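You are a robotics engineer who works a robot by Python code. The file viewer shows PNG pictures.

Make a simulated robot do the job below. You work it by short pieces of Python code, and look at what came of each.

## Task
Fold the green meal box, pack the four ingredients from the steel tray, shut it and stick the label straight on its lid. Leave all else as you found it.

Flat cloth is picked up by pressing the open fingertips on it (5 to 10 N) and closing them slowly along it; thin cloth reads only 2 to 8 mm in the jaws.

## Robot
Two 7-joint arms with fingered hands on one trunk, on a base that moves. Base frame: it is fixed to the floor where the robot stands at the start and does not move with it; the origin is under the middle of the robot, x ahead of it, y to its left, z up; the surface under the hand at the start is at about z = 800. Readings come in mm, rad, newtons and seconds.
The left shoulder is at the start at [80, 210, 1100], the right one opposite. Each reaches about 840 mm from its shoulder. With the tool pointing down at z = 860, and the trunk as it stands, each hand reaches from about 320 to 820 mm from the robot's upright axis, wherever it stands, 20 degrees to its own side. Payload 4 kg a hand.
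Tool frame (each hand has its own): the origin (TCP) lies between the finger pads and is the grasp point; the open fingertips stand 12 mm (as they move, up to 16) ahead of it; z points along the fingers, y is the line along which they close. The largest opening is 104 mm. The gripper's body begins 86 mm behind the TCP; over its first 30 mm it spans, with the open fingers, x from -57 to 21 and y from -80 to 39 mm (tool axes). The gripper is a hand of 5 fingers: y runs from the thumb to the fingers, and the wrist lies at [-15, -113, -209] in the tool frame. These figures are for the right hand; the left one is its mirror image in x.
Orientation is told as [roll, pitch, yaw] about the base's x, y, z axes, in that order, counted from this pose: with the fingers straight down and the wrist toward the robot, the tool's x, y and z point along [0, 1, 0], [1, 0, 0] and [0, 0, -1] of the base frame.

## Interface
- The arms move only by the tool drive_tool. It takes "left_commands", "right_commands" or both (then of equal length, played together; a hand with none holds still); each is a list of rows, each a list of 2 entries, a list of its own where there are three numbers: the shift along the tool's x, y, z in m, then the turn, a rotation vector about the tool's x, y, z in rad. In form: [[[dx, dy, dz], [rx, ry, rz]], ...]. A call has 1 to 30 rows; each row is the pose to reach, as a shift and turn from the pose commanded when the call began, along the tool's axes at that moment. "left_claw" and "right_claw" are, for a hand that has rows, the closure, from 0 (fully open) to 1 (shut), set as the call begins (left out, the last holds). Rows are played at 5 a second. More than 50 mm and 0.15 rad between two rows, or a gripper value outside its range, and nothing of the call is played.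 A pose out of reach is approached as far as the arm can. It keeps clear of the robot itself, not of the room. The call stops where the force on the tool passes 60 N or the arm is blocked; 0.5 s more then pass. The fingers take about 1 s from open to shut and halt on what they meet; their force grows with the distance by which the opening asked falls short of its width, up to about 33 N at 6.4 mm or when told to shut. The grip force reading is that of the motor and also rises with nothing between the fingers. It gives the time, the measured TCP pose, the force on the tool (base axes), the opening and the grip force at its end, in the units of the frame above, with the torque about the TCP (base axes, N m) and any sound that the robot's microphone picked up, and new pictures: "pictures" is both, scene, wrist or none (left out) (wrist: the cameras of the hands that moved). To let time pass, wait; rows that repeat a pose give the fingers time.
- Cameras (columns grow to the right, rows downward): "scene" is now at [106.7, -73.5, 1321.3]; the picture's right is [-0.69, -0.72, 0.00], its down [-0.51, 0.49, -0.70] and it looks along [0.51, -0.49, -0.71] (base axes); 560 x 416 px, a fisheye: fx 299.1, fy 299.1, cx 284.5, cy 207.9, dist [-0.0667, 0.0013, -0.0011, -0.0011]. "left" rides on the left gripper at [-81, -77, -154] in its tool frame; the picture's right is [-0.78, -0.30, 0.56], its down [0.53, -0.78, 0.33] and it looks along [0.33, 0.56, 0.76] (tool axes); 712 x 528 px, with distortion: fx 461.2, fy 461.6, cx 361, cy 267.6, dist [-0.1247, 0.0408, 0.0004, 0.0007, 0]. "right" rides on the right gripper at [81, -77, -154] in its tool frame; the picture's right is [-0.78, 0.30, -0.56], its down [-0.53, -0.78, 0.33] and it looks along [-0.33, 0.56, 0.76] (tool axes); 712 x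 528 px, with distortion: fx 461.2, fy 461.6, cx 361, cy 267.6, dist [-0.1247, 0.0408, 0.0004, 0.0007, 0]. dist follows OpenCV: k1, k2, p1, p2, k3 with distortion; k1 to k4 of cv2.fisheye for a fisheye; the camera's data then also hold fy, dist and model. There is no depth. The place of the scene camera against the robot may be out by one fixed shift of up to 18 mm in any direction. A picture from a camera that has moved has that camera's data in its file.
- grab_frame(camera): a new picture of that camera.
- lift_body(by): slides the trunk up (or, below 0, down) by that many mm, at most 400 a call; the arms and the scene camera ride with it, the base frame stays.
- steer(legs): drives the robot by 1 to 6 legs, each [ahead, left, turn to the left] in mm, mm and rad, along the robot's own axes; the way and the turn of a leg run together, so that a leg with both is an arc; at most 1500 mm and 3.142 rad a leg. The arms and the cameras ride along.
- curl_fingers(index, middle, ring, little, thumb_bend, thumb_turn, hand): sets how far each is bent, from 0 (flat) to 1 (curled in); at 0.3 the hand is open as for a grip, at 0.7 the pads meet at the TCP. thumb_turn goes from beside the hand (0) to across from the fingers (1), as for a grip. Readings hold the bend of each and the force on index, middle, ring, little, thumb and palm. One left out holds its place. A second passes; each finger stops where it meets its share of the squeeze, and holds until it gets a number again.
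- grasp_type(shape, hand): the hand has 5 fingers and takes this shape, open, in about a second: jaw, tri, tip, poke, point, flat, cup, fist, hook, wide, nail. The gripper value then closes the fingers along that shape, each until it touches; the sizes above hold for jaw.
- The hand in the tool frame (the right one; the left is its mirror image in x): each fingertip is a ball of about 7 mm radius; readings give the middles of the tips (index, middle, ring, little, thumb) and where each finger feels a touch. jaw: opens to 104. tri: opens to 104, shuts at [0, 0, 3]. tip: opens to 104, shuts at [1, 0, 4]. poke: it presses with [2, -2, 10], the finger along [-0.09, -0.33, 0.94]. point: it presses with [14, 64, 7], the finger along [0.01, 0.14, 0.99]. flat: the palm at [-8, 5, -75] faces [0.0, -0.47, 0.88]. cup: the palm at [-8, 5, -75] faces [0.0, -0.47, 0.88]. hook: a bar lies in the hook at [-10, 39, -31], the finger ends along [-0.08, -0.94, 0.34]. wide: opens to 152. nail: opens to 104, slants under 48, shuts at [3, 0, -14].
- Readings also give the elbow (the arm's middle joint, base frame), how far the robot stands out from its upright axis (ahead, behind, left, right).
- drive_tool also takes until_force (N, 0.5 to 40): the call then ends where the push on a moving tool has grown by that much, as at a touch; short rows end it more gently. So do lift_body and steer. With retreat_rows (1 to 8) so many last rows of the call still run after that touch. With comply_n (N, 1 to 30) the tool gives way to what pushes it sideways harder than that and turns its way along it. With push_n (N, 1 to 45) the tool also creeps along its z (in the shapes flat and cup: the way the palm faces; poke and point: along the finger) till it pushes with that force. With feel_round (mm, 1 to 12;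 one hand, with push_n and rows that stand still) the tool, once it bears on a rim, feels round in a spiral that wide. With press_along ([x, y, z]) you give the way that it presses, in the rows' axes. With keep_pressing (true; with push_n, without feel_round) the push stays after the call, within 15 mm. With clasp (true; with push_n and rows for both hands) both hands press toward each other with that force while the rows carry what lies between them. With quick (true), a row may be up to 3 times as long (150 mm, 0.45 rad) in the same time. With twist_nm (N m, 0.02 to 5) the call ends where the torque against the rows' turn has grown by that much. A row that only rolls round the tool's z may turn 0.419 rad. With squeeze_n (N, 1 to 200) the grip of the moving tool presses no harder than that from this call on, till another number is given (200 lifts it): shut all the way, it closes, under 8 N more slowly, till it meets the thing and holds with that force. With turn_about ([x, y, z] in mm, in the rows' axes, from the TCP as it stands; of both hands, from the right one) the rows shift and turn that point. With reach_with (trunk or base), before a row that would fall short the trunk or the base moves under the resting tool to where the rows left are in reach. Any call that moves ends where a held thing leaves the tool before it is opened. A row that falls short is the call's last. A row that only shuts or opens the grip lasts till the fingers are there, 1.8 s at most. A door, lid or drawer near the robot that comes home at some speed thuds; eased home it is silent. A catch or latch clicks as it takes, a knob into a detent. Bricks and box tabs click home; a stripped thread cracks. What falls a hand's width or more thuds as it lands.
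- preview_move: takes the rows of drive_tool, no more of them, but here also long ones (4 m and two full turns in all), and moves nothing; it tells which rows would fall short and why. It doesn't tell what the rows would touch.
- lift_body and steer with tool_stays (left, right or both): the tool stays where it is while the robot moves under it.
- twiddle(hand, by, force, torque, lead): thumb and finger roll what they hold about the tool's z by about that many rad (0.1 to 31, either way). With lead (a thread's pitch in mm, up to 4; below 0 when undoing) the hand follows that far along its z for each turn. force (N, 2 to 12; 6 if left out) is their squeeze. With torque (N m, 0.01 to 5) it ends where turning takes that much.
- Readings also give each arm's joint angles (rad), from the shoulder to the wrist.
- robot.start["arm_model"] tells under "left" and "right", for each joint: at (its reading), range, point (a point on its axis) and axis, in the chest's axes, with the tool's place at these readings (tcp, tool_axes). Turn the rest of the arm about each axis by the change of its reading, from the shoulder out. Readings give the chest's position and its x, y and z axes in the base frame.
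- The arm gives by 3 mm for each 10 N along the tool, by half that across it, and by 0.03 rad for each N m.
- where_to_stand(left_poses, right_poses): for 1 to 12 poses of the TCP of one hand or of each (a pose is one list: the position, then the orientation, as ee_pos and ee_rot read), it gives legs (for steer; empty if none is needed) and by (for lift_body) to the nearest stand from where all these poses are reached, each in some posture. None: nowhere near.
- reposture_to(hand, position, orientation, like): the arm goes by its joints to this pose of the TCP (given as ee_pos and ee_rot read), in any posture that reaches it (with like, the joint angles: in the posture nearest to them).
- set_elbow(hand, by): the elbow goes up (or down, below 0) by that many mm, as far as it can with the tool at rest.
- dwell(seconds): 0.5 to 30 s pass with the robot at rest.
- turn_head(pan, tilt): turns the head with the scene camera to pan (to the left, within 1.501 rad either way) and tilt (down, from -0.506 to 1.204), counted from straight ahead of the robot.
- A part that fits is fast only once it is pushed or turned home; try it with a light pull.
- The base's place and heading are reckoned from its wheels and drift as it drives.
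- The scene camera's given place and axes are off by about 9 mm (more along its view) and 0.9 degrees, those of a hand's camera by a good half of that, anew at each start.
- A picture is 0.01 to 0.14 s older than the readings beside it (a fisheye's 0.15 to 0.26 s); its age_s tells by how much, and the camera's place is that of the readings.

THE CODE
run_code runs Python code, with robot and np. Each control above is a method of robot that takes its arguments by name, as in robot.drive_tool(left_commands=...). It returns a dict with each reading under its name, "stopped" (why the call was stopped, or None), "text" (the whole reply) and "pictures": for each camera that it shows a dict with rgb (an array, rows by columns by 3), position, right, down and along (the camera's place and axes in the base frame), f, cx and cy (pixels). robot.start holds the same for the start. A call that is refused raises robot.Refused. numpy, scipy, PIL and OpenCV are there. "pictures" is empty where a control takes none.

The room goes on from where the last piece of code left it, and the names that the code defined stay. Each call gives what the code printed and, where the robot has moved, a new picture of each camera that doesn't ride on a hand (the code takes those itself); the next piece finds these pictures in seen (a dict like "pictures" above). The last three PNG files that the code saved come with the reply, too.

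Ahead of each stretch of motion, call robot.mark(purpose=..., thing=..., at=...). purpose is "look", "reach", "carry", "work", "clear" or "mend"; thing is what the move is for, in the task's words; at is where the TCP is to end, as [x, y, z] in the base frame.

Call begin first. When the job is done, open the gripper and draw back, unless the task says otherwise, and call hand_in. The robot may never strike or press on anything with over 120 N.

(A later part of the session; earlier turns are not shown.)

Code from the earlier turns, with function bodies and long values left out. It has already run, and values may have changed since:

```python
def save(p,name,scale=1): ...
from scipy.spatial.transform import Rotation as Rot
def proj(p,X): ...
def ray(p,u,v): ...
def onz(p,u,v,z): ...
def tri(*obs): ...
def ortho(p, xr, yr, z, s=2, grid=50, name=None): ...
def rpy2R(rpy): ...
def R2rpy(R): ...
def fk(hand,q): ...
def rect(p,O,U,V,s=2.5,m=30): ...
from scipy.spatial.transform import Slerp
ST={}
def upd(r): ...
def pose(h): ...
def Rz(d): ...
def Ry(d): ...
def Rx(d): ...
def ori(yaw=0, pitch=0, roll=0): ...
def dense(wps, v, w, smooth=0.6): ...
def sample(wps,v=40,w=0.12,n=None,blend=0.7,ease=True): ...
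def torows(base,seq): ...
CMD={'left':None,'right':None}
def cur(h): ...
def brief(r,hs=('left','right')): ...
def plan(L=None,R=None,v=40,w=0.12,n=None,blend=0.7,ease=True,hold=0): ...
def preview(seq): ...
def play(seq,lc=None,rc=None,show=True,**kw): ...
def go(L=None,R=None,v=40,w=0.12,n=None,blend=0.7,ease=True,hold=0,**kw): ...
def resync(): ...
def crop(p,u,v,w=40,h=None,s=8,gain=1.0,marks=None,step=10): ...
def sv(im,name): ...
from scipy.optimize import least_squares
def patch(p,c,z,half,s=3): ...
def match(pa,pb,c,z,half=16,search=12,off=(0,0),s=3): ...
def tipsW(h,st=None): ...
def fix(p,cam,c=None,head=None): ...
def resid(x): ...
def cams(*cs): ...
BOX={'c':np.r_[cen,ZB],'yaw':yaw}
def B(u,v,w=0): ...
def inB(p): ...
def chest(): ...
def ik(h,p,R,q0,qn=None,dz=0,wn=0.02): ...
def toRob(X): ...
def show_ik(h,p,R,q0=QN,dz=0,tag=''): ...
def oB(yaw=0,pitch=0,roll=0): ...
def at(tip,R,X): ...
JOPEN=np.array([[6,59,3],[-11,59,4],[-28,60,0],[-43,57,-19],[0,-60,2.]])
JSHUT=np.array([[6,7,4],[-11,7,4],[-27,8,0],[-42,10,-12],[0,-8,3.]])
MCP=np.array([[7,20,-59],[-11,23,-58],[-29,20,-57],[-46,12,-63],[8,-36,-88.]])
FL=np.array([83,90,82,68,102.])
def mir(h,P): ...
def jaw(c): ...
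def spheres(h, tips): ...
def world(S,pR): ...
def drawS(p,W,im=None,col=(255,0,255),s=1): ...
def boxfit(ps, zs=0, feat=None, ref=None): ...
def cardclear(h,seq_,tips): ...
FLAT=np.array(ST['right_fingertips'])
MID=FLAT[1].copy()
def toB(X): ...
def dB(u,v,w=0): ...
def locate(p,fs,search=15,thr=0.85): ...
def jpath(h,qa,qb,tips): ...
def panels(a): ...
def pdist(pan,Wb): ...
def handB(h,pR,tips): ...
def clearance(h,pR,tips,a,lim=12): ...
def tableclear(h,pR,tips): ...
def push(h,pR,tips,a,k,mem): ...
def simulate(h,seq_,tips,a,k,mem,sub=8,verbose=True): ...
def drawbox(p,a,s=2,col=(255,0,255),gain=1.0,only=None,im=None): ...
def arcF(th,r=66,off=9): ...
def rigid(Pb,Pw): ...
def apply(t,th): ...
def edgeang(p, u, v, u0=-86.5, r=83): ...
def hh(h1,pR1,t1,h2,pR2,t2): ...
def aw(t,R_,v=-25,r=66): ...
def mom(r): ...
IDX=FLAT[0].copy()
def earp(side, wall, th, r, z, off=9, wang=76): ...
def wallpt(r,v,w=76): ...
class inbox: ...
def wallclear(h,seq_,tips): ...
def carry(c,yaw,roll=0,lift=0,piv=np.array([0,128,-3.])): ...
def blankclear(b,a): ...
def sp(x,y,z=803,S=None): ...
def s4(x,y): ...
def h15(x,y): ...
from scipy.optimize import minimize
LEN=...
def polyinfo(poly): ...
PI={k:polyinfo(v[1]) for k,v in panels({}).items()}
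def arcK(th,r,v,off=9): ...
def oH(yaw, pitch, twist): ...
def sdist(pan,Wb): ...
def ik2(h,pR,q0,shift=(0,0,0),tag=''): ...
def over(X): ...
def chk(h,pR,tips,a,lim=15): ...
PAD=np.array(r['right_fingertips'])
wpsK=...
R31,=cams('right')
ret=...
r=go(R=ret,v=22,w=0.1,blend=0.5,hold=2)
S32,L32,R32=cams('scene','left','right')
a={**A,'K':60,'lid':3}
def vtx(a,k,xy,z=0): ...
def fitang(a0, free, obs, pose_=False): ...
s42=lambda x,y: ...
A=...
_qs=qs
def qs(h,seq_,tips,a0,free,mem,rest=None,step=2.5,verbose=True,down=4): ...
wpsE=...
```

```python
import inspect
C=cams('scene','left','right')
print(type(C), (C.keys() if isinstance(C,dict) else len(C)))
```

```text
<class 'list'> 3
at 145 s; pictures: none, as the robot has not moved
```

```python
S_,L_,R_=C
sv(drawbox(S_,A,2),'s.png'); sv(drawbox(L_,A,1.5),'l.png'); sv(drawbox(R_,A,1.5),'r.png')
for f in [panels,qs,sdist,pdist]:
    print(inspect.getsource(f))
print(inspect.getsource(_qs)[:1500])
print('JOPEN',JOPEN,'JSHUT',JSHUT,'PAD',PAD,'FLAT',FLAT,'MCP',MCP,'FL',FL)
```

```text
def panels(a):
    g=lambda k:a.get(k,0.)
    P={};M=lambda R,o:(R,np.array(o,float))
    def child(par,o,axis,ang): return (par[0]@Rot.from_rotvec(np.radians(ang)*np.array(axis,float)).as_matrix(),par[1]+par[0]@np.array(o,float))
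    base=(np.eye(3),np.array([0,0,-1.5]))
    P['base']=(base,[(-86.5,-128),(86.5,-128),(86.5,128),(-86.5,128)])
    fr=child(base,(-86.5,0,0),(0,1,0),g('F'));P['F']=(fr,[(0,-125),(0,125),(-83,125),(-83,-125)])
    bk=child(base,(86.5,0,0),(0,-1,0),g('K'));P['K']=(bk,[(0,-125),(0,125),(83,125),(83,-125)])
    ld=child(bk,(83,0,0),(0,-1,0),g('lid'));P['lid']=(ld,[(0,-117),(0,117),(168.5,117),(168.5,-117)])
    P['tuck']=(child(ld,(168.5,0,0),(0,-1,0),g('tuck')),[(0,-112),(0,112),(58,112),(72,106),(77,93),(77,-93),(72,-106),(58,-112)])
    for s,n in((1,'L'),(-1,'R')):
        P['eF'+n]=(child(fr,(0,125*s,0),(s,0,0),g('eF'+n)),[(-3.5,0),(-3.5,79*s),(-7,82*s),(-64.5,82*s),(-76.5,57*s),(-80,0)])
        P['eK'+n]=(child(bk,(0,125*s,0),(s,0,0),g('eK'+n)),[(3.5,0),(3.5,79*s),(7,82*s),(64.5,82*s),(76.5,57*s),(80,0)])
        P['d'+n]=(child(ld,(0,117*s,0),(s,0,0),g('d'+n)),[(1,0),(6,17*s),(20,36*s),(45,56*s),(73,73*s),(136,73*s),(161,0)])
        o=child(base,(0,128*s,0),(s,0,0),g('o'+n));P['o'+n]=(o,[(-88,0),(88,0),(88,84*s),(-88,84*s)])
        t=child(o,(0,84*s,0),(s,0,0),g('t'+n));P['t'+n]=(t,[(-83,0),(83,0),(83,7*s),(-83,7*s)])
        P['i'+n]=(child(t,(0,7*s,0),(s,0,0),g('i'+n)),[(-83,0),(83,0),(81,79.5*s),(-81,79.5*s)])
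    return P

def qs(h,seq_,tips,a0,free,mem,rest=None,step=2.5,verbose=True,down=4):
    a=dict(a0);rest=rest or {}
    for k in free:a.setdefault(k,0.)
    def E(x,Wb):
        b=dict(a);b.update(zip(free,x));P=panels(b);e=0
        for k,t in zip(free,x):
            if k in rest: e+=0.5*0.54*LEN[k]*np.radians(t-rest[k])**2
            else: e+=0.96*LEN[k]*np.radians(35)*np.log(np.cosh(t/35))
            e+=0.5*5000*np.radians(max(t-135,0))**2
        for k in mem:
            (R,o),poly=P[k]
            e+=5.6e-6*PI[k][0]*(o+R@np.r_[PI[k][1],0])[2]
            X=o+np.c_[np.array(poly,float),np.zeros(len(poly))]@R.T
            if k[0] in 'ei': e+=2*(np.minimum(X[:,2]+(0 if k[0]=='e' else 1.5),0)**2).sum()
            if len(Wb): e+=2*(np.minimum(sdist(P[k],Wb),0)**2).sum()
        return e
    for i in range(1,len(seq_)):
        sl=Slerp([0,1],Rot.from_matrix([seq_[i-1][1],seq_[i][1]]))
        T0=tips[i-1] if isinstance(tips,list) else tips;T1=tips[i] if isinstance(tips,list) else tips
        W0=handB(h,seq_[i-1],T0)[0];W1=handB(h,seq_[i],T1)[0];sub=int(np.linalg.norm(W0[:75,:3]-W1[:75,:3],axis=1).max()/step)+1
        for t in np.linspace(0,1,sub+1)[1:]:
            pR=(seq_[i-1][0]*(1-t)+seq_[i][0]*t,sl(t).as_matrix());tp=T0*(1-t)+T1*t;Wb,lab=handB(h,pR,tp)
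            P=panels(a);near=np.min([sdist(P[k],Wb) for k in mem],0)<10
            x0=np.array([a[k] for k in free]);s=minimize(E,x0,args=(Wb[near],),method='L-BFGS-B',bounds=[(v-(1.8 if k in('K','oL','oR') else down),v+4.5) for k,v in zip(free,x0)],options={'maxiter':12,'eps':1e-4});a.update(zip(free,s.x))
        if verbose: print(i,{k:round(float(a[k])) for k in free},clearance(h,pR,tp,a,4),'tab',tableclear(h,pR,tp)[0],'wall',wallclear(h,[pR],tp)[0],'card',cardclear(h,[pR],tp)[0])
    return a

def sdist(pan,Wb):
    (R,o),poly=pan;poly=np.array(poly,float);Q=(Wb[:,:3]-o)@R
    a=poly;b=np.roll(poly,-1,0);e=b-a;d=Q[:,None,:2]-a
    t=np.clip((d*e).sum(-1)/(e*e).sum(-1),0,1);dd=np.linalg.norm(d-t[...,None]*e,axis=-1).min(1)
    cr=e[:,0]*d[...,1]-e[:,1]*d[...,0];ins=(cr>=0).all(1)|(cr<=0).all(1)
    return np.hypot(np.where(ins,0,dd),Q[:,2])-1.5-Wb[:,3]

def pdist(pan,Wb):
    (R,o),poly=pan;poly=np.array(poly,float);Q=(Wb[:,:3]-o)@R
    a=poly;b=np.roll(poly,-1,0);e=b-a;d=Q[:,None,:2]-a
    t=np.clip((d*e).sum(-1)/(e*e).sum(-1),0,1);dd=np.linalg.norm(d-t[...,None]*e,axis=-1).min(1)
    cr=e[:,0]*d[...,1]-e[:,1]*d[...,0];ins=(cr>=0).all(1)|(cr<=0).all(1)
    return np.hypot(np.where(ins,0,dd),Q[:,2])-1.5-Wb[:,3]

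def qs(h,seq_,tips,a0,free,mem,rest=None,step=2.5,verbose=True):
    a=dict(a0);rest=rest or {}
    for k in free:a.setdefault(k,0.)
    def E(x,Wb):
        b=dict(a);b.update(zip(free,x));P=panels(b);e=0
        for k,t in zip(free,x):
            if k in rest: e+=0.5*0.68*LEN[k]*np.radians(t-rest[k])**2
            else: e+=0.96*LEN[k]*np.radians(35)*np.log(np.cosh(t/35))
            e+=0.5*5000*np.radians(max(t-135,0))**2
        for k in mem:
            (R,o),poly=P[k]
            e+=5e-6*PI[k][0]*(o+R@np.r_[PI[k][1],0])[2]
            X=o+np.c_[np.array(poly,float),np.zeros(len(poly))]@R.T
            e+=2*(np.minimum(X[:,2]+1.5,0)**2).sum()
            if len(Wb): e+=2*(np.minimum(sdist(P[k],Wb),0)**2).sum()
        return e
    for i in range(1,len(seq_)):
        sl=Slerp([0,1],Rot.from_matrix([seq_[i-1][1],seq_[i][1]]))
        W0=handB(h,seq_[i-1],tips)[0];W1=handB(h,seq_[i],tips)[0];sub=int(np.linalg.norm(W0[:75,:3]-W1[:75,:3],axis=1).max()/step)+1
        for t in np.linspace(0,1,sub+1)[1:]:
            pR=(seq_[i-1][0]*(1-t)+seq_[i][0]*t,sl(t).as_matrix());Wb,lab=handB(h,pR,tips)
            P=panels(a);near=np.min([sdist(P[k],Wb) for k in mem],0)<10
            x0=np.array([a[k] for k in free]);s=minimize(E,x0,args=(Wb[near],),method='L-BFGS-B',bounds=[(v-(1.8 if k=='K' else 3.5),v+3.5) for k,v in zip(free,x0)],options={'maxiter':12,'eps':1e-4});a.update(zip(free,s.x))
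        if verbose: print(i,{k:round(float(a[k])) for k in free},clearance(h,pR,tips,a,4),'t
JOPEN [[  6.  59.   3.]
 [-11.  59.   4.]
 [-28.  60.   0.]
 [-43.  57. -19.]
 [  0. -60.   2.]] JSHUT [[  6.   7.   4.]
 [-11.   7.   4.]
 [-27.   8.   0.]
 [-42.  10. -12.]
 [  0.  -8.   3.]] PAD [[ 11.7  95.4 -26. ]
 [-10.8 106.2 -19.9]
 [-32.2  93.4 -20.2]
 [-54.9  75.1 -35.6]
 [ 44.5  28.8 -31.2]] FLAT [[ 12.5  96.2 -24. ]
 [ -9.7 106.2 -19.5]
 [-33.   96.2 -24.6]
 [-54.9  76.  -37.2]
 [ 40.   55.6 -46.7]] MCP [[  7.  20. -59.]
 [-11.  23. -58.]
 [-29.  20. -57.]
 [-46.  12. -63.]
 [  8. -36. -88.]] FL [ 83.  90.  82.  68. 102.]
at 145 s; pictures: s.png, l.png, r.png
```

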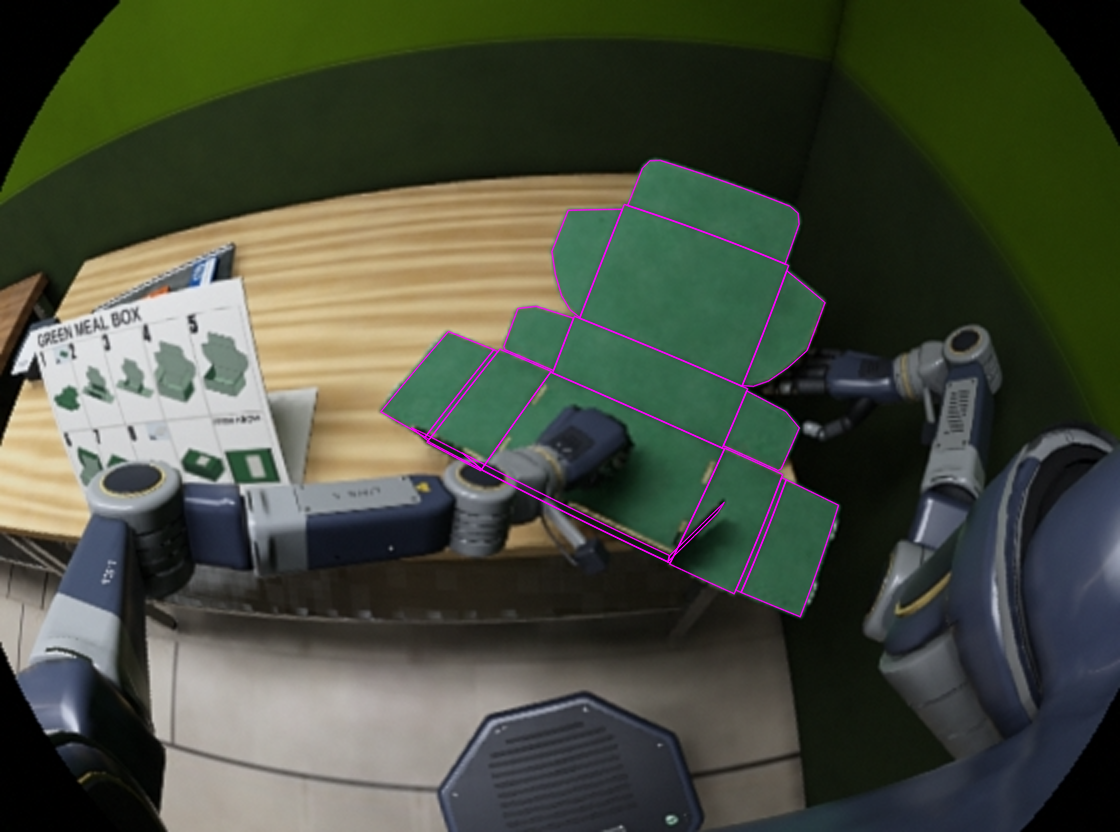

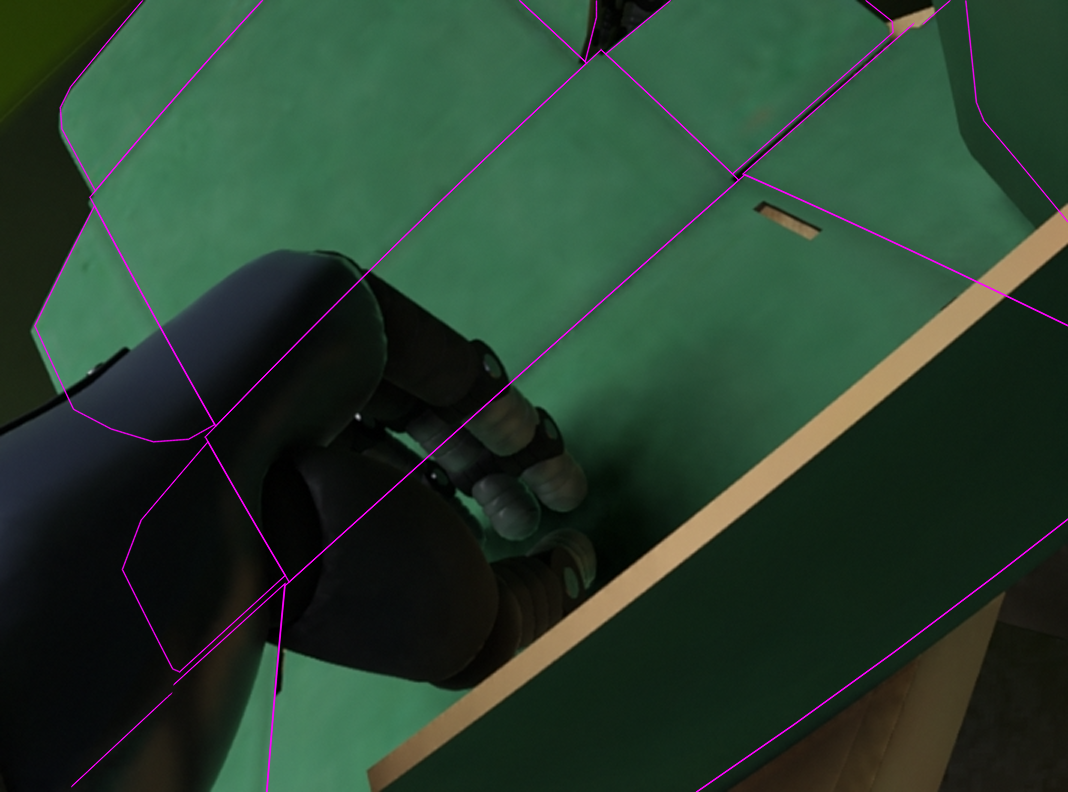

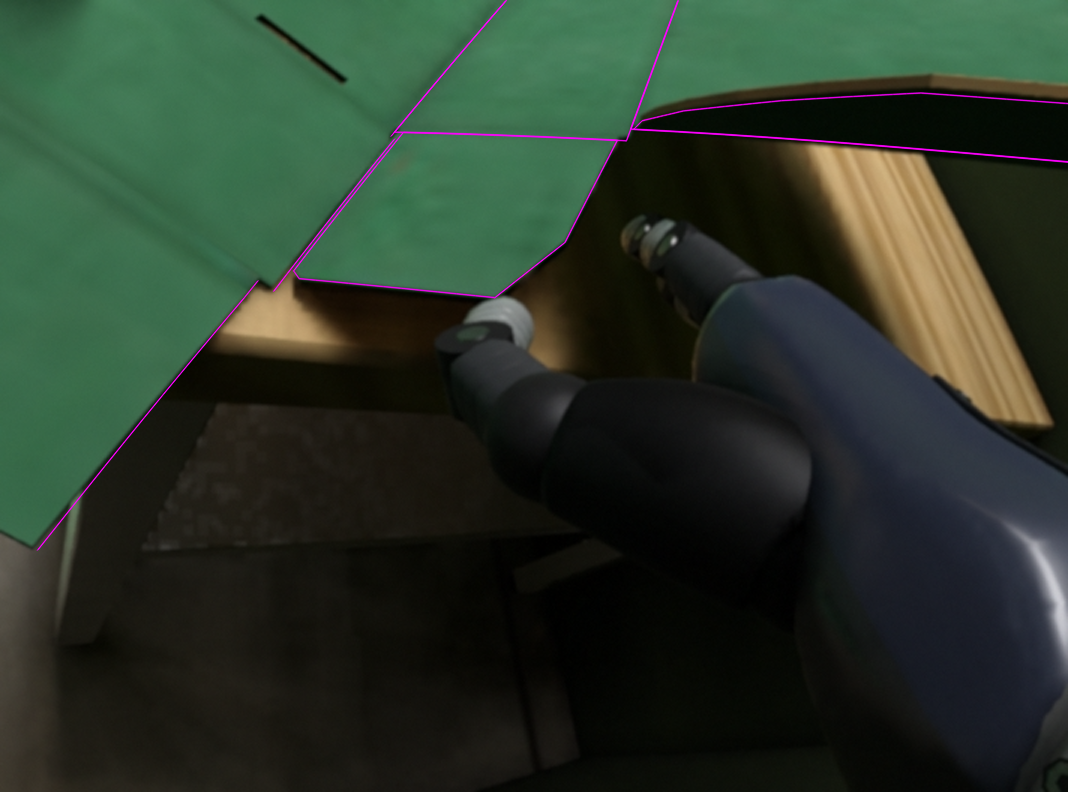

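```python
for p,R in [cur('right')]+wpsE:
    print(toB(p+R@PAD[0]).round(0), toB(p+R@PAD[1]).round(0), (R2rpy(R)*180/np.pi).round(0))
seqE=plan(R=wpsE,v=22,w=0.1)
print(len(seqE['right']))
preview(seqE)
a=qs('right',[cur('right')]+seqE['right'],PAD,A,['K','lid','eKR','dR'],['K','lid','eKR','dR','tuck','dL','eKL'],rest={'K':71,'dR':40})
print(ST.keys())
```

```text
[ 171. -151.   50.] [ 193. -140.   45.] [-0. -5. 44.]
[ 166. -161.   24.] [ 189. -151.   18.] [ 0. -2. 42.]
[ 136. -175.   22.] [ 159. -165.   16.] [ 0.  0. 42.]
[ 101. -183.   26.] [ 124. -173.   20.] [-0.  2. 42.]
[  67. -179.   32.] [  90. -170.   26.] [-0.  2. 39.]
[  43. -157.   44.] [  67. -151.   38.] [ 0.  2. 32.]
[  32. -126.   56.] [  57. -122.   50.] [ 0.  0. 26.]
[ 42. -98.  62.] [ 67. -96.  55.] [ 0.  0. 22.]
13
every row is in reach
right fingertips at the last pose, as now bent (base frame): [[358.0, -728.0, 860.0], [373.0, -746.0, 849.0], [375.0, -768.0, 857.0], [364.0, -798.0, 871.0], [283.0, -725.0, 864.0]]
1 {'K': 42, 'lid': -6, 'eKR': 0, 'dR': 39} {} tab 30.4 wall 28 card 603.4
2 {'K': 42, 'lid': -6, 'eKR': 0, 'dR': 39} {} tab 16.4 wall 33 card 605.3
3 {'K': 43, 'lid': -6, 'eKR': 1, 'dR': 39} {'eKR': (-0.0, 'I0.6')} tab 13.2 wall 39 card 603.0
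4 {'K': 50, 'lid': -5, 'eKR': 6, 'dR': 39} {'eKR': (-0.0, 'I0.6')} tab 13.8 wall 48 card 597.8
5 {'K': 55, 'lid': -5, 'eKR': 14, 'dR': 39} {'eKR': (-0.1, 'I0.6')} tab 16.0 wall 58 card 590.2
6 {'K': 58, 'lid': -4, 'eKR': 25, 'dR': 40} {'eKR': (-0.2, 'I1.0')} tab 18.8 wall 71 card 580.1
7 {'K': 52, 'lid': -5, 'eKR': 42, 'dR': 39} {'eKR': (-0.2, 'I1.0')} tab 22.5 wall 86 card 568.0
8 {'K': 45, 'lid': -6, 'eKR': 56, 'dR': 39} {'eKR': (-0.3, 'I1.0')} tab 27.6 wall 106 card 553.8
9 {'K': 40, 'lid': -6, 'eKR': 67, 'dR': 39} {'eKR': (-0.3, 'M1.0')} tab 33.4 wall 127 card 538.7
10 {'K': 44, 'lid': -6, 'eKR': 84, 'dR': 39} {'eKR': (-0.4, 'M1.0')} tab 39.8 wall 149 card 522.6
11 {'K': 40, 'lid': -6, 'eKR': 101, 'dR': 39} {'eKR': (-0.3, 'M1.0')} tab 45.9 wall 170 card 506.9
12 {'K': 37, 'lid': -6, 'eKR': 116, 'dR': 39} {'eFR': (2.6, 'T1.0'), 'eKR': (-0.3, 'M1.0')} tab 50.2 wall 190 card 493.3
13 {'K': 35, 'lid': -6, 'eKR': 124, 'dR': 39} {'eFR': (2.7, 'T0.9'), 'eKR': (-0.3, 'M1.0')} tab 51.9 wall 201 card 487.1
dict_keys(['stopped', 'time_s', 'left_ee_pos', 'left_ee_rot', 'left_force', 'left_wrist_torque', 'left_opening', 'left_grasp_force', 'left_shape', 'left_bend', 'left_finger forces', 'left_fingertips', 'left_joint angles', 'left_elbow', 'right_ee_pos', 'right_ee_rot', 'right_force', 'right_wrist_torque', 'right_opening', 'right_grasp_force', 'right_shape', 'right_bend', 'right_finger forces', 'right_fingertips', 'right_joint angles', 'right_elbow', 'trunk travel left (down, up)', 'robot x, y, heading', 'stands out', 'chest position', 'chest axes', 'head pan, tilt', 'arm_model', "left joints allow a turn about the tool's z of", "right joints allow a turn about the tool's z of", 'left_touch', 'stopped in row 2 (left hand)', 'left_still pressing with', 'stopped in row 3 (left hand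)', 'right_touch', 'stopped in row 2 (right hand)', 'left_mean force', 'right_mean force', 'stopped in row 4 (right hand)'])
at 145 s; pictures: scene
```

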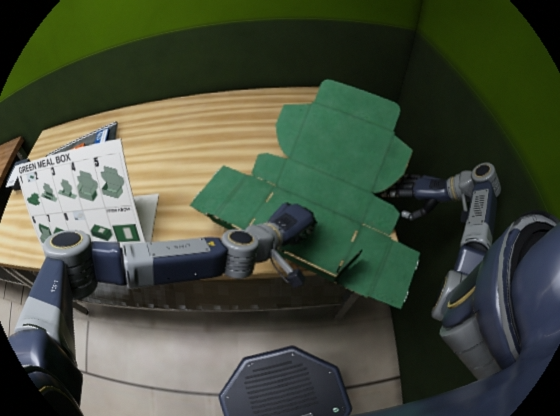

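```python
print(LEN, {k:(round(v[0]),np.round(v[1])) for k,v in PI.items()})
a=qs('right',[cur('right')]+seqE['right'],PAD,dict(A,lid=0),['K','eKR'],['K','lid','eKR','dR','tuck','dL','eKL'],rest={'K':74,'dR':40})
```

```text
{'F': 250, 'K': 250, 'lid': 234, 'tuck': 224, 'dL': 160, 'dR': 160, 'eKL': 76, 'eKR': 76, 'eFL': 76, 'eFR': 76, 'oL': 176, 'oR': 176, 'tL': 166, 'tR': 166, 'iL': 166, 'iR': 166} {'base': (44288, array([0., 0.])), 'F': (20750, array([-42.,   0.])), 'K': (20750, array([42., -0.])), 'lid': (39429, array([84., -0.])), 'tuck': (17039, array([38., -0.])), 'eFL': (5930, array([-40.,  40.])), 'eKL': (5930, array([40., 40.])), 'dL': (8881, array([86., 32.])), 'oL': (14784, array([ 0., 42.])), 'tL': (1162, array([0., 4.])), 'iL': (13038, array([ 0., 40.])), 'eFR': (5930, array([-40., -40.])), 'eKR': (5930, array([ 40., -40.])), 'dR': (8881, array([ 86., -32.])), 'oR': (14784, array([ -0., -42.])), 'tR': (1162, array([-0., -4.])), 'iR': (13038, array([ -0., -40.]))}
1 {'K': 50, 'eKR': 0} {} tab 30.4 wall 28 card 603.4
2 {'K': 50, 'eKR': 0} {} tab 16.4 wall 33 card 605.3
3 {'K': 50, 'eKR': 0} {} tab 13.2 wall 39 card 603.0
4 {'K': 54, 'eKR': 3} {'eKR': (-0.0, 'I0.6')} tab 13.8 wall 48 card 597.8
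5 {'K': 62, 'eKR': 10} {'eKR': (-0.1, 'I0.6')} tab 16.0 wall 58 card 590.2
6 {'K': 68, 'eKR': 21} {'eKR': (-0.2, 'I1.0')} tab 18.8 wall 71 card 580.1
7 {'K': 72, 'eKR': 36} {'eKR': (-0.2, 'I1.0')} tab 22.5 wall 86 card 568.0
8 {'K': 65, 'eKR': 53} {'eKR': (-0.3, 'I1.0')} tab 27.6 wall 106 card 553.8
9 {'K': 56, 'eKR': 68} {'eKR': (-0.3, 'I1.0')} tab 33.4 wall 127 card 538.7
10 {'K': 54, 'eKR': 84} {'eKR': (-0.4, 'M1.0')} tab 39.8 wall 149 card 522.6
11 {'K': 47, 'eKR': 101} {'eKR': (-0.3, 'M1.0')} tab 45.9 wall 170 card 506.9
12 {'K': 42, 'eKR': 117} {'eFR': (2.6, 'T1.0'), 'eKR': (-0.3, 'M1.0')} tab 50.2 wall 190 card 493.3
13 {'K': 40, 'eKR': 124} {'eFR': (2.7, 'T0.9'), 'eKR': (-0.3, 'M1.0')} tab 51.9 wall 201 card 487.1
at 145 s; pictures: none, as the robot has not moved
```

```python
def W_(u,v,z,yaw,pitch=0,tw=0): return at(PAD[0],oH(yaw,pitch,tw),B(u,v,z))
wpsE=[W_(166,-161,24,88,2),W_(136,-175,22,88,0),W_(101,-183,27,88,-2),W_(70,-180,37,85,-2),W_(48,-159,52,78,-2),W_(38,-126,65,72,0),W_(50,-92,70,68,0)]
seqE=plan(R=wpsE,v=22,w=0.1)
mem=['K','lid','eKR','dR','tuck','dL','eKL']
for rk in (68,78):
    a=qs('right',[cur('right')]+seqE['right'],PAD,dict(A,lid=0),['K','eKR'],mem,rest={'K':rk,'dR':40}); print()
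print([hh('left',pose('left'),tipsW and jaw(0.95),'right',s,PAD) for s in seqE['right'][-4:]])
preview(seqE)
```

```text
1 {'K': 39, 'eKR': 0} {} tab 30.2 wall 28 card 603.6
2 {'K': 39, 'eKR': 0} {} tab 16.2 wall 33 card 605.5
3 {'K': 42, 'eKR': 2} {'eKR': (-0.0, 'I0.6')} tab 13.2 wall 39 card 603.1
4 {'K': 48, 'eKR': 8} {'eKR': (-0.1, 'I0.6')} tab 14.3 wall 48 card 597.7
5 {'K': 53, 'eKR': 16} {'eKR': (-0.1, 'I0.6')} tab 17.5 wall 59 card 590.0
6 {'K': 55, 'eKR': 28} {'eKR': (-0.2, 'I1.0')} tab 22.4 wall 71 card 580.0
7 {'K': 50, 'eKR': 44} {'eKR': (-0.2, 'I1.0')} tab 28.7 wall 87 card 567.9
8 {'K': 44, 'eKR': 59} {'eKR': (-0.3, 'I1.0')} tab 35.9 wall 108 card 553.6
9 {'K': 41, 'eKR': 72} {'eKR': (-0.2, 'I1.0')} tab 43.1 wall 129 card 538.3
10 {'K': 40, 'eKR': 88} {'eKR': (-0.3, 'M1.0')} tab 50.0 wall 151 card 521.7
11 {'K': 36, 'eKR': 104} {'eKR': (-0.3, 'M1.0')} tab 55.6 wall 172 card 506.1
12 {'K': 32, 'eKR': 119} {'eKR': (-0.3, 'M1.0')} tab 58.9 wall 192 card 492.7
13 {'K': 30, 'eKR': 126} {'eKR': (-0.3, 'M1.0')} tab 60.4 wall 201 card 486.3

1 {'K': 59, 'eKR': 0} {} tab 30.2 wall 28 card 603.6
2 {'K': 59, 'eKR': 0} {} tab 16.2 wall 33 card 605.5
3 {'K': 59, 'eKR': 0} {} tab 13.2 wall 39 card 603.1
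4 {'K': 60, 'eKR': 0} {'eKR': (-0.0, 'I0.6')} tab 14.3 wall 48 card 597.7
5 {'K': 69, 'eKR': 7} {'eKR': (-0.0, 'I0.6')} tab 17.5 wall 59 card 590.0
6 {'K': 80, 'eKR': 17} {'eKR': (-0.1, 'I1.0')} tab 22.4 wall 71 card 580.0
7 {'K': 93, 'eKR': 25} {'eKR': (-0.2, 'I1.0')} tab 28.7 wall 87 card 567.9
8 {'K': 92, 'eKR': 42} {'eKR': (-0.3, 'I1.0')} tab 35.9 wall 108 card 553.6
9 {'K': 92, 'eKR': 61} {'eKR': (-0.4, 'I1.0')} tab 43.1 wall 129 card 538.3
10 {'K': 85, 'eKR': 85} {'eKR': (-0.7, 'M1.0')} tab 50.0 wall 151 card 521.7
11 {'K': 69, 'eKR': 110} {'eKR': (-0.4, 'M1.0')} tab 55.6 wall 172 card 506.1
12 {'K': 53, 'eKR': 125} {'eKR': (-0.3, 'M1.0')} tab 58.9 wall 192 card 492.7
13 {'K': 44, 'eKR': 129} {'eKR': (-0.3, 'M1.0')} tab 60.4 wall 201 card 486.3

[(106.8, 'I0.5', 'I1.0'), (90.1, 'I0.4', 'I1.0'), (74.9, 'I0.4', 'I1.0'), (68.3, 'I0.4', 'I1.0')]
every row is in reach
right fingertips at the last pose, as now bent (base frame): [[368.0, -729.0, 868.0], [383.0, -748.0, 858.0], [384.0, -770.0, 865.0], [374.0, -799.0, 879.0], [293.0, -726.0, 873.0]]
at 145 s; pictures: scene
```

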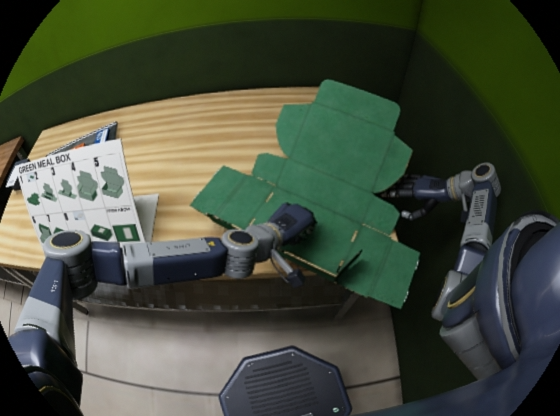

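```python
wpsE[-1]=W_(54,-88,68,68,0)
seqE=plan(R=wpsE,v=22,w=0.1)
robot.mark(purpose='work',thing='green meal box: right rear ear',at=wpsE[-1][0].round().tolist())
r=play(seqE)
S_,L_,R_=cams('scene','left','right')
a=dict(A,K=35,eKR=128)
sv(drawbox(S_,a,2),'s.png'); sv(drawbox(L_,a,1.5),'l.png'); sv(drawbox(R_,a,1.5,gain=1.4),'r.png')
```

```text
! right off by [-3.   3.4 -2.6]
t 148.5 stopped None
  right p [ 287.6 -775.1  842.4] rpy° [-0.1  1.  22.2] F [-2.0, -0.2, 0.7] T [0.02, -0.02, -0.01] open 60.7 ff [0.1, 0.7, 0.0, 0.0, 0.1, 0.0] elb [11.4, -610.6, 960.3]
  | left_touch: [-, -, -, -, [-4.5, -10.0, 11.1]]
  | right_touch: [-, [-15.0, 111.3, -16.4], -, -, -]
  | right joints allow a turn about the tool's z of: [2.269, -3.316]
at 148 s; pictures: scene, s.png, l.png, r.png
```

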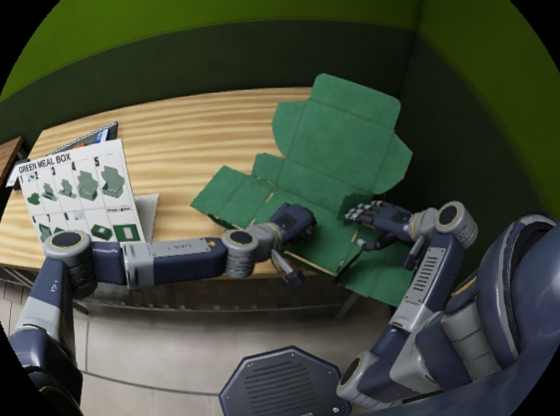

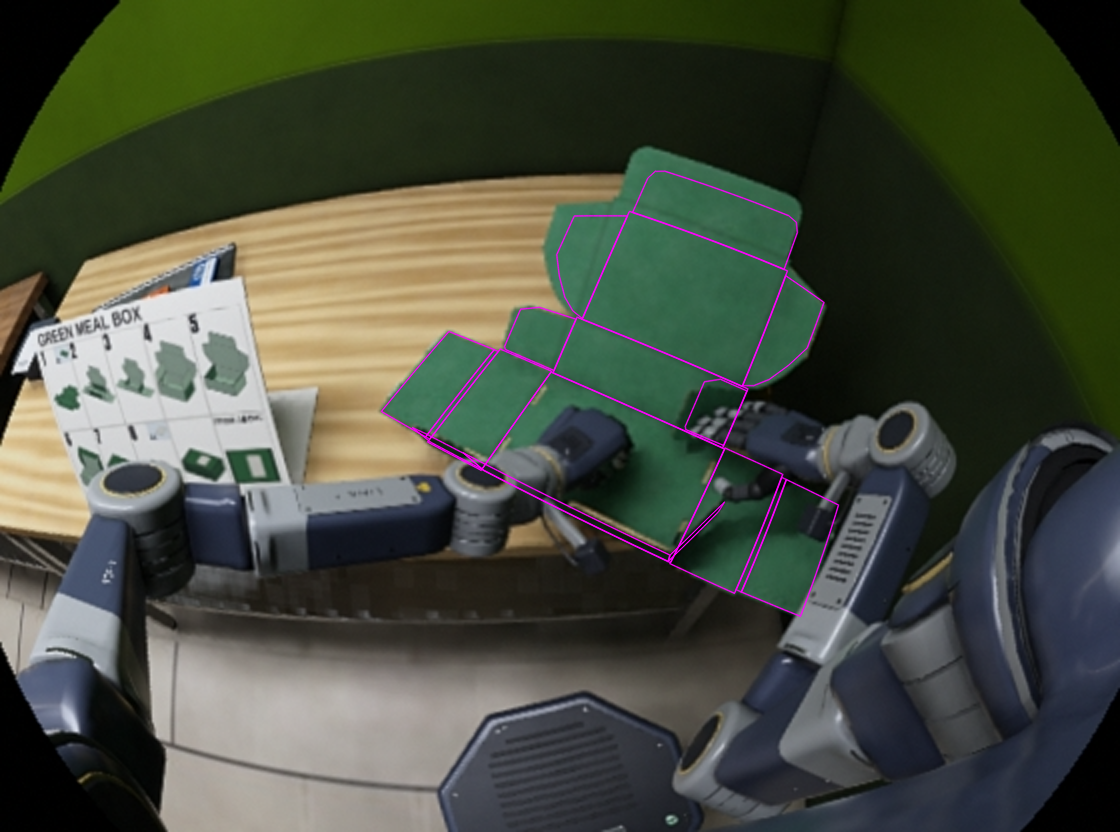

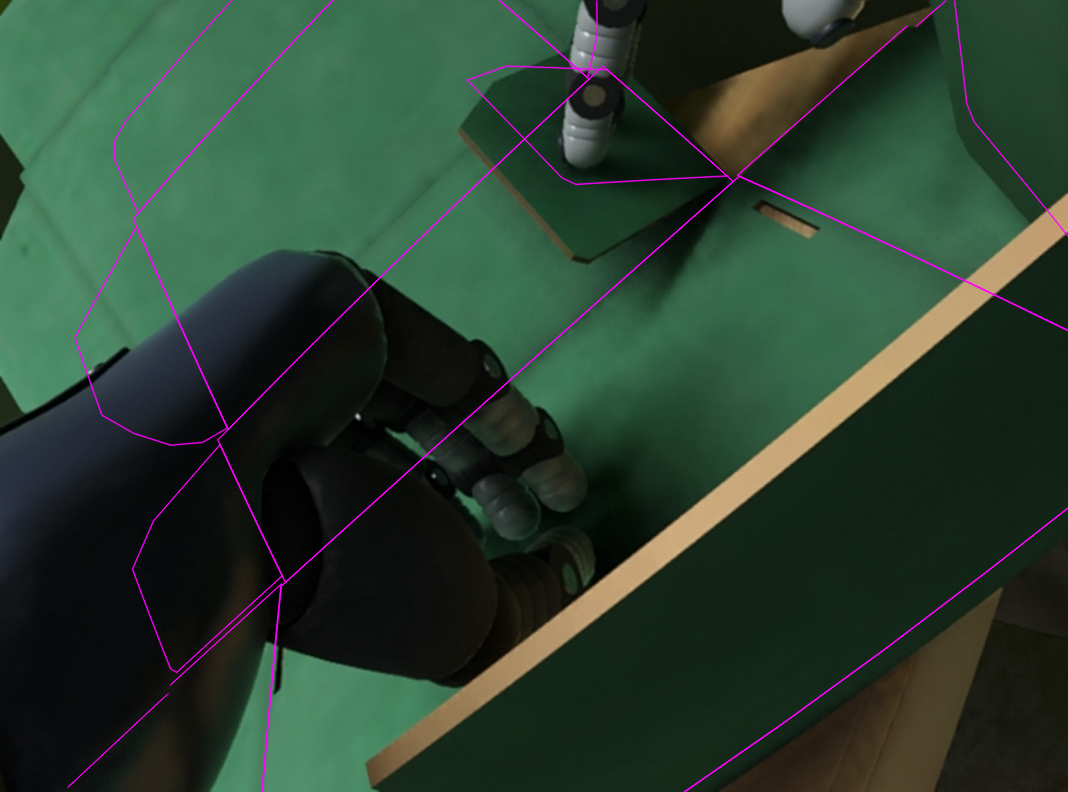

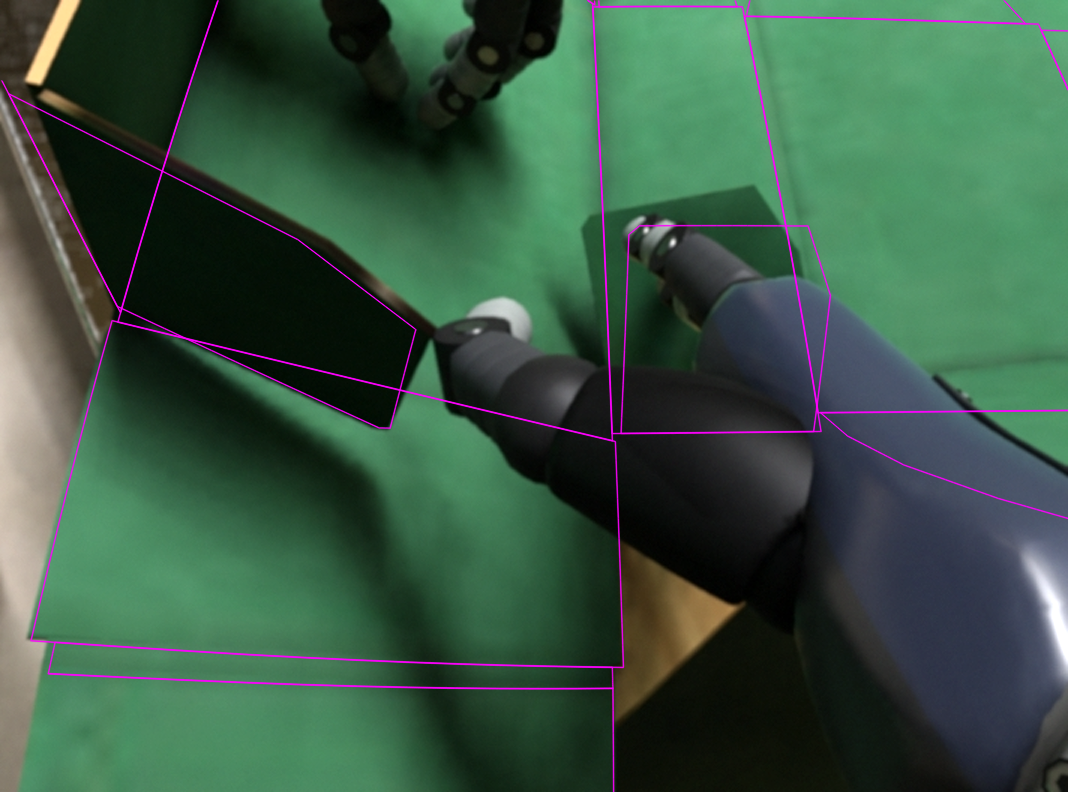

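```python
k=1/1.5
a=fitang(dict(A,K=48,eKR=128),['K','eKR','F','eFR','lid'],[(L_,'eKR',(7,-82),573*k,259*k),(L_,'eKR',(64.5,-82),461*k,131*k),(R_,'eKR',(7,-82),590*k,215*k),(R_,'eKR',(64.5,-82),755*k,186*k),(R_,'eFR',(-64.5,-82),436*k,331*k),(R_,'eFR',(-7,-82),386*k,428*k),(R_,'F',(-83,-125),36*k,84*k),(L_,'lid',(168.5,117),22*k,182*k)])
sv(drawbox(S_,a,2),'s.png'); sv(drawbox(L_,a,1.5),'l.png'); sv(drawbox(R_,a,1.5,gain=1.4),'r.png')
print(tipsW('right'),toB(tipsW('right')))
```

```text
{'K': 52.4, 'eKR': 141.5, 'F': 76.8, 'eFR': 71.6, 'lid': -2.3} [] res [-0.3 -0.7 -1.3  0.1  0.   2.1 -2.1  0.4  0.1  2.3  4.2 -0.8 -0.5  1.5  0.3 -5.1]
[[ 372.35 -727.12  865.04]
 [ 387.76 -746.23  855.46]
 [ 388.66 -768.21  862.53]
 [ 378.41 -797.21  876.83]
 [ 297.27 -724.52  870.94]] [[  48.28  -86.22   62.04]
 [  72.75  -88.25   52.46]
 [  89.28 -102.76   59.53]
 [ 103.2  -130.19   73.83]
 [  -5.4  -138.76   67.94]]
at 148 s; pictures: s.png, l.png, r.png
```

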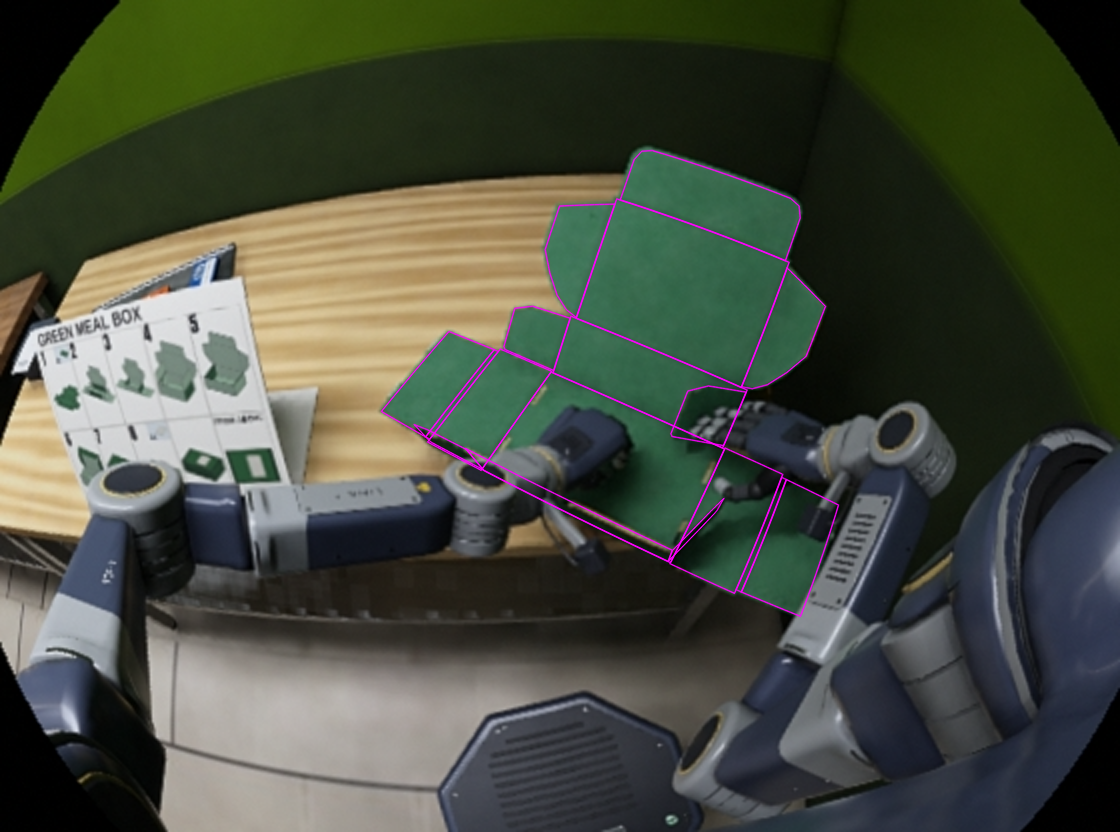

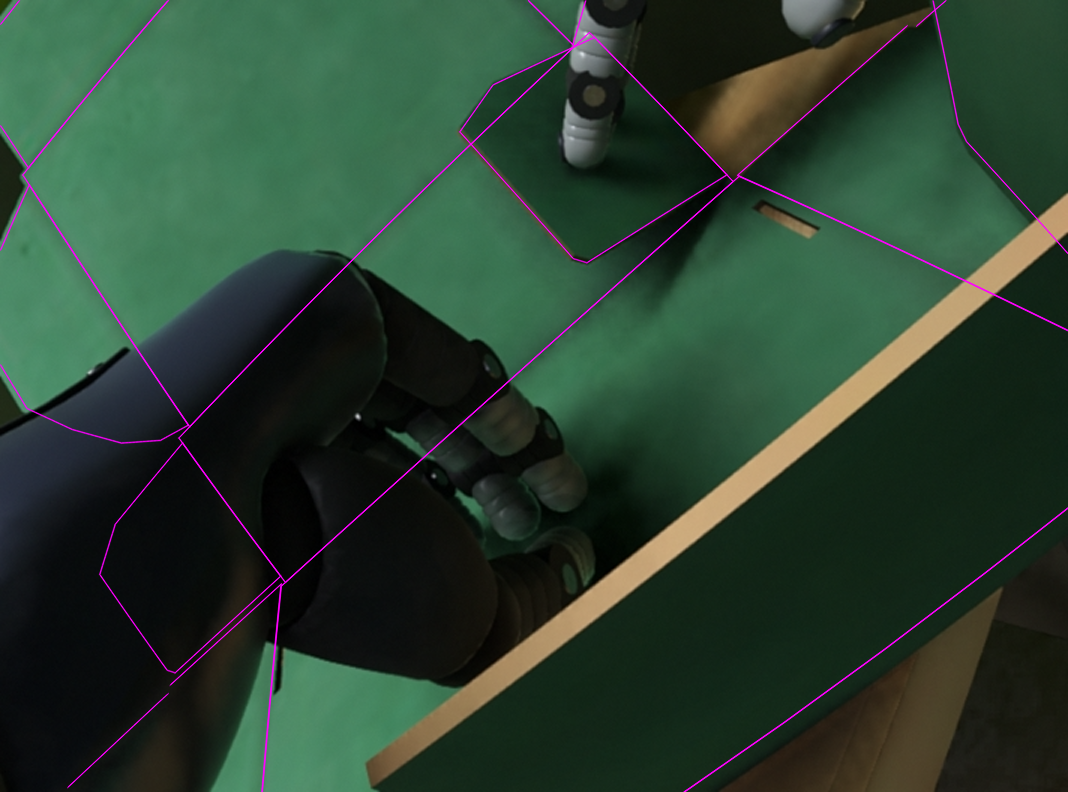

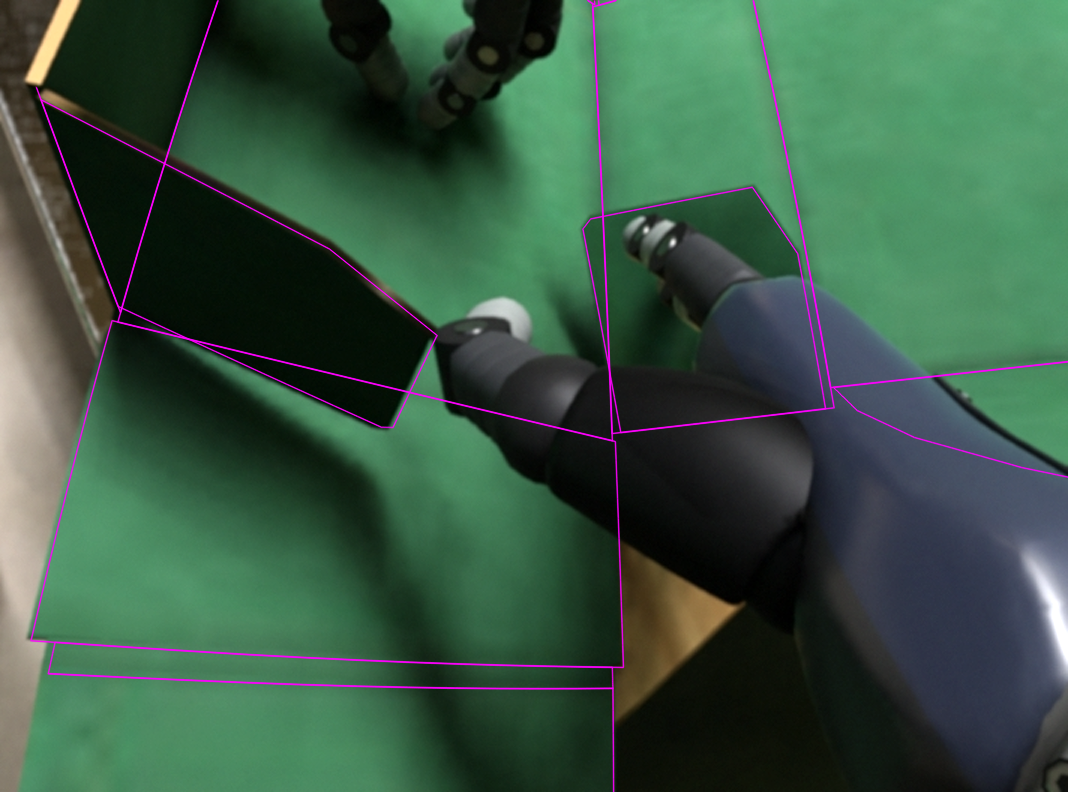

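```python
A.update(a)
src=inspect.getsource(qs).replace("max(t-135,0)","max(t-(175 if k[0]=='e' else 137),0)")
exec(src)
print(toB(cur('right')[0]+cur('right')[1]@PAD[0]),toB(pose('right')[0]+pose('right')[1]@PAD[0]))
for wp in ([W_(62,-76,56,66,-2),W_(70,-64,43,66,-5)],[W_(62,-76,54,66,-2),W_(72,-64,38,66,-6)]):
    sq=plan(R=wp,v=10,w=0.05)
    a=qs('right',[pose('right')]+sq['right'],PAD,dict(A,lid=0),['K','eKR'],mem,rest={'K':75,'dR':40}); print(toB(sq['right'][-1][0]+PAD@sq['right'][-1][1].T).round(0))
    print(hh('left',pose('left'),jaw(0.95),'right',sq['right'][-1],PAD), chk('right',sq['right'][-1],PAD,a))
```

```text
[ 54. -88.  68.] [ 48.56 -87.15  63.75]
1 {'K': 45, 'eKR': 139} {'eKR': (-0.3, 'M1.0')} tab 55.3 wall 206 card 483.6
2 {'K': 38, 'eKR': 144} {'eKR': (-0.3, 'M1.0')} tab 49.1 wall 214 card 480.8
3 {'K': 32, 'eKR': 151} {'eKR': (-0.3, 'M1.0')} tab 42.6 wall 220 card 477.9
4 {'K': 32, 'eKR': 159} {'eKR': (-0.3, 'M1.0')} tab 35.9 wall 226 card 475.0
5 {'K': 31, 'eKR': 162} {'eKR': (-0.3, 'M1.0')} tab 32.5 wall 229 card 473.6
[[  70.  -64.   43.]
 [  95.  -64.   36.]
 [ 109.  -84.   37.]
 [ 123. -109.   54.]
 [  13. -111.   54.]]
(59.6, 'I0.6', 'I1.0') ((32.5, 'M1.0'), 229, {'K': (13.3, 'R1.0'), 'eKR': (-0.3, 'M1.0')})
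1 {'K': 46, 'eKR': 140} {'eKR': (-0.3, 'M1.0')} tab 54.8 wall 206 card 483.6
2 {'K': 37, 'eKR': 145} {'eKR': (-0.3, 'M1.0')} tab 47.5 wall 214 card 480.8
3 {'K': 32, 'eKR': 153} {'eKR': (-0.3, 'M1.0')} tab 39.7 wall 221 card 478.1
4 {'K': 31, 'eKR': 162} {'eKR': (-0.3, 'M1.0')} tab 31.5 wall 227 card 475.8
5 {'K': 27, 'eKR': 166} {'eKR': (-0.2, 'M1.0')} tab 27.3 wall 230 card 474.6
[[  72.  -64.   38.]
 [  97.  -64.   31.]
 [ 111.  -84.   32.]
 [ 125. -109.   50.]
 [  15. -111.   50.]]
(61.6, 'I0.6', 'I1.0') ((27.3, 'M1.0'), 230, {'K': (10.6, 'R1.0'), 'eKR': (-0.2, 'M1.0')})
at 148 s; pictures: none, as the robot has not moved
```

```python
CMD['right']=None
wp=[W_(61,-76,56,66,-2),W_(68,-65,45,66,-5)]
robot.mark(purpose='work',thing='green meal box: right rear ear',at=wp[-1][0].round().tolist())
r=go(R=wp,v=10,w=0.05,until_force=4)
S_,L_,R_=cams('scene','left','right')
a=dict(A,K=40,eKR=162)
sv(drawbox(L_,a,1.5),'l.png'); sv(drawbox(R_,a,1.5,gain=1.4),'r.png'); print(toB(tipsW('right')))
```

```text
t 150.2 stopped None
  right p [ 314.8 -773.   830.2] rpy° [-0.3  4.8 19.4] F [-1.3, 0.4, -0.1] T [-0.01, -0.08, -0.03] open 60.7 ff [0.1, 0.2, 0.8, 0.0, 0.0, 0.0] elb [12.2, -633.0, 958.8]
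  | left_touch: [-, -, -, -, [-4.0, -9.8, 9.9]]
  | right_touch: [-, -, [-34.5, 100.2, -17.7], -, -]
  | right joints allow a turn about the tool's z of: [1.92, -3.142]
[[  70.69  -65.18   43.28]
 [  93.96  -68.9    34.35]
 [ 110.75  -83.89   40.94]
 [ 123.66 -111.05   56.65]
 [  14.65 -114.47   53.67]]
at 150 s; pictures: scene, l.png, r.png
```

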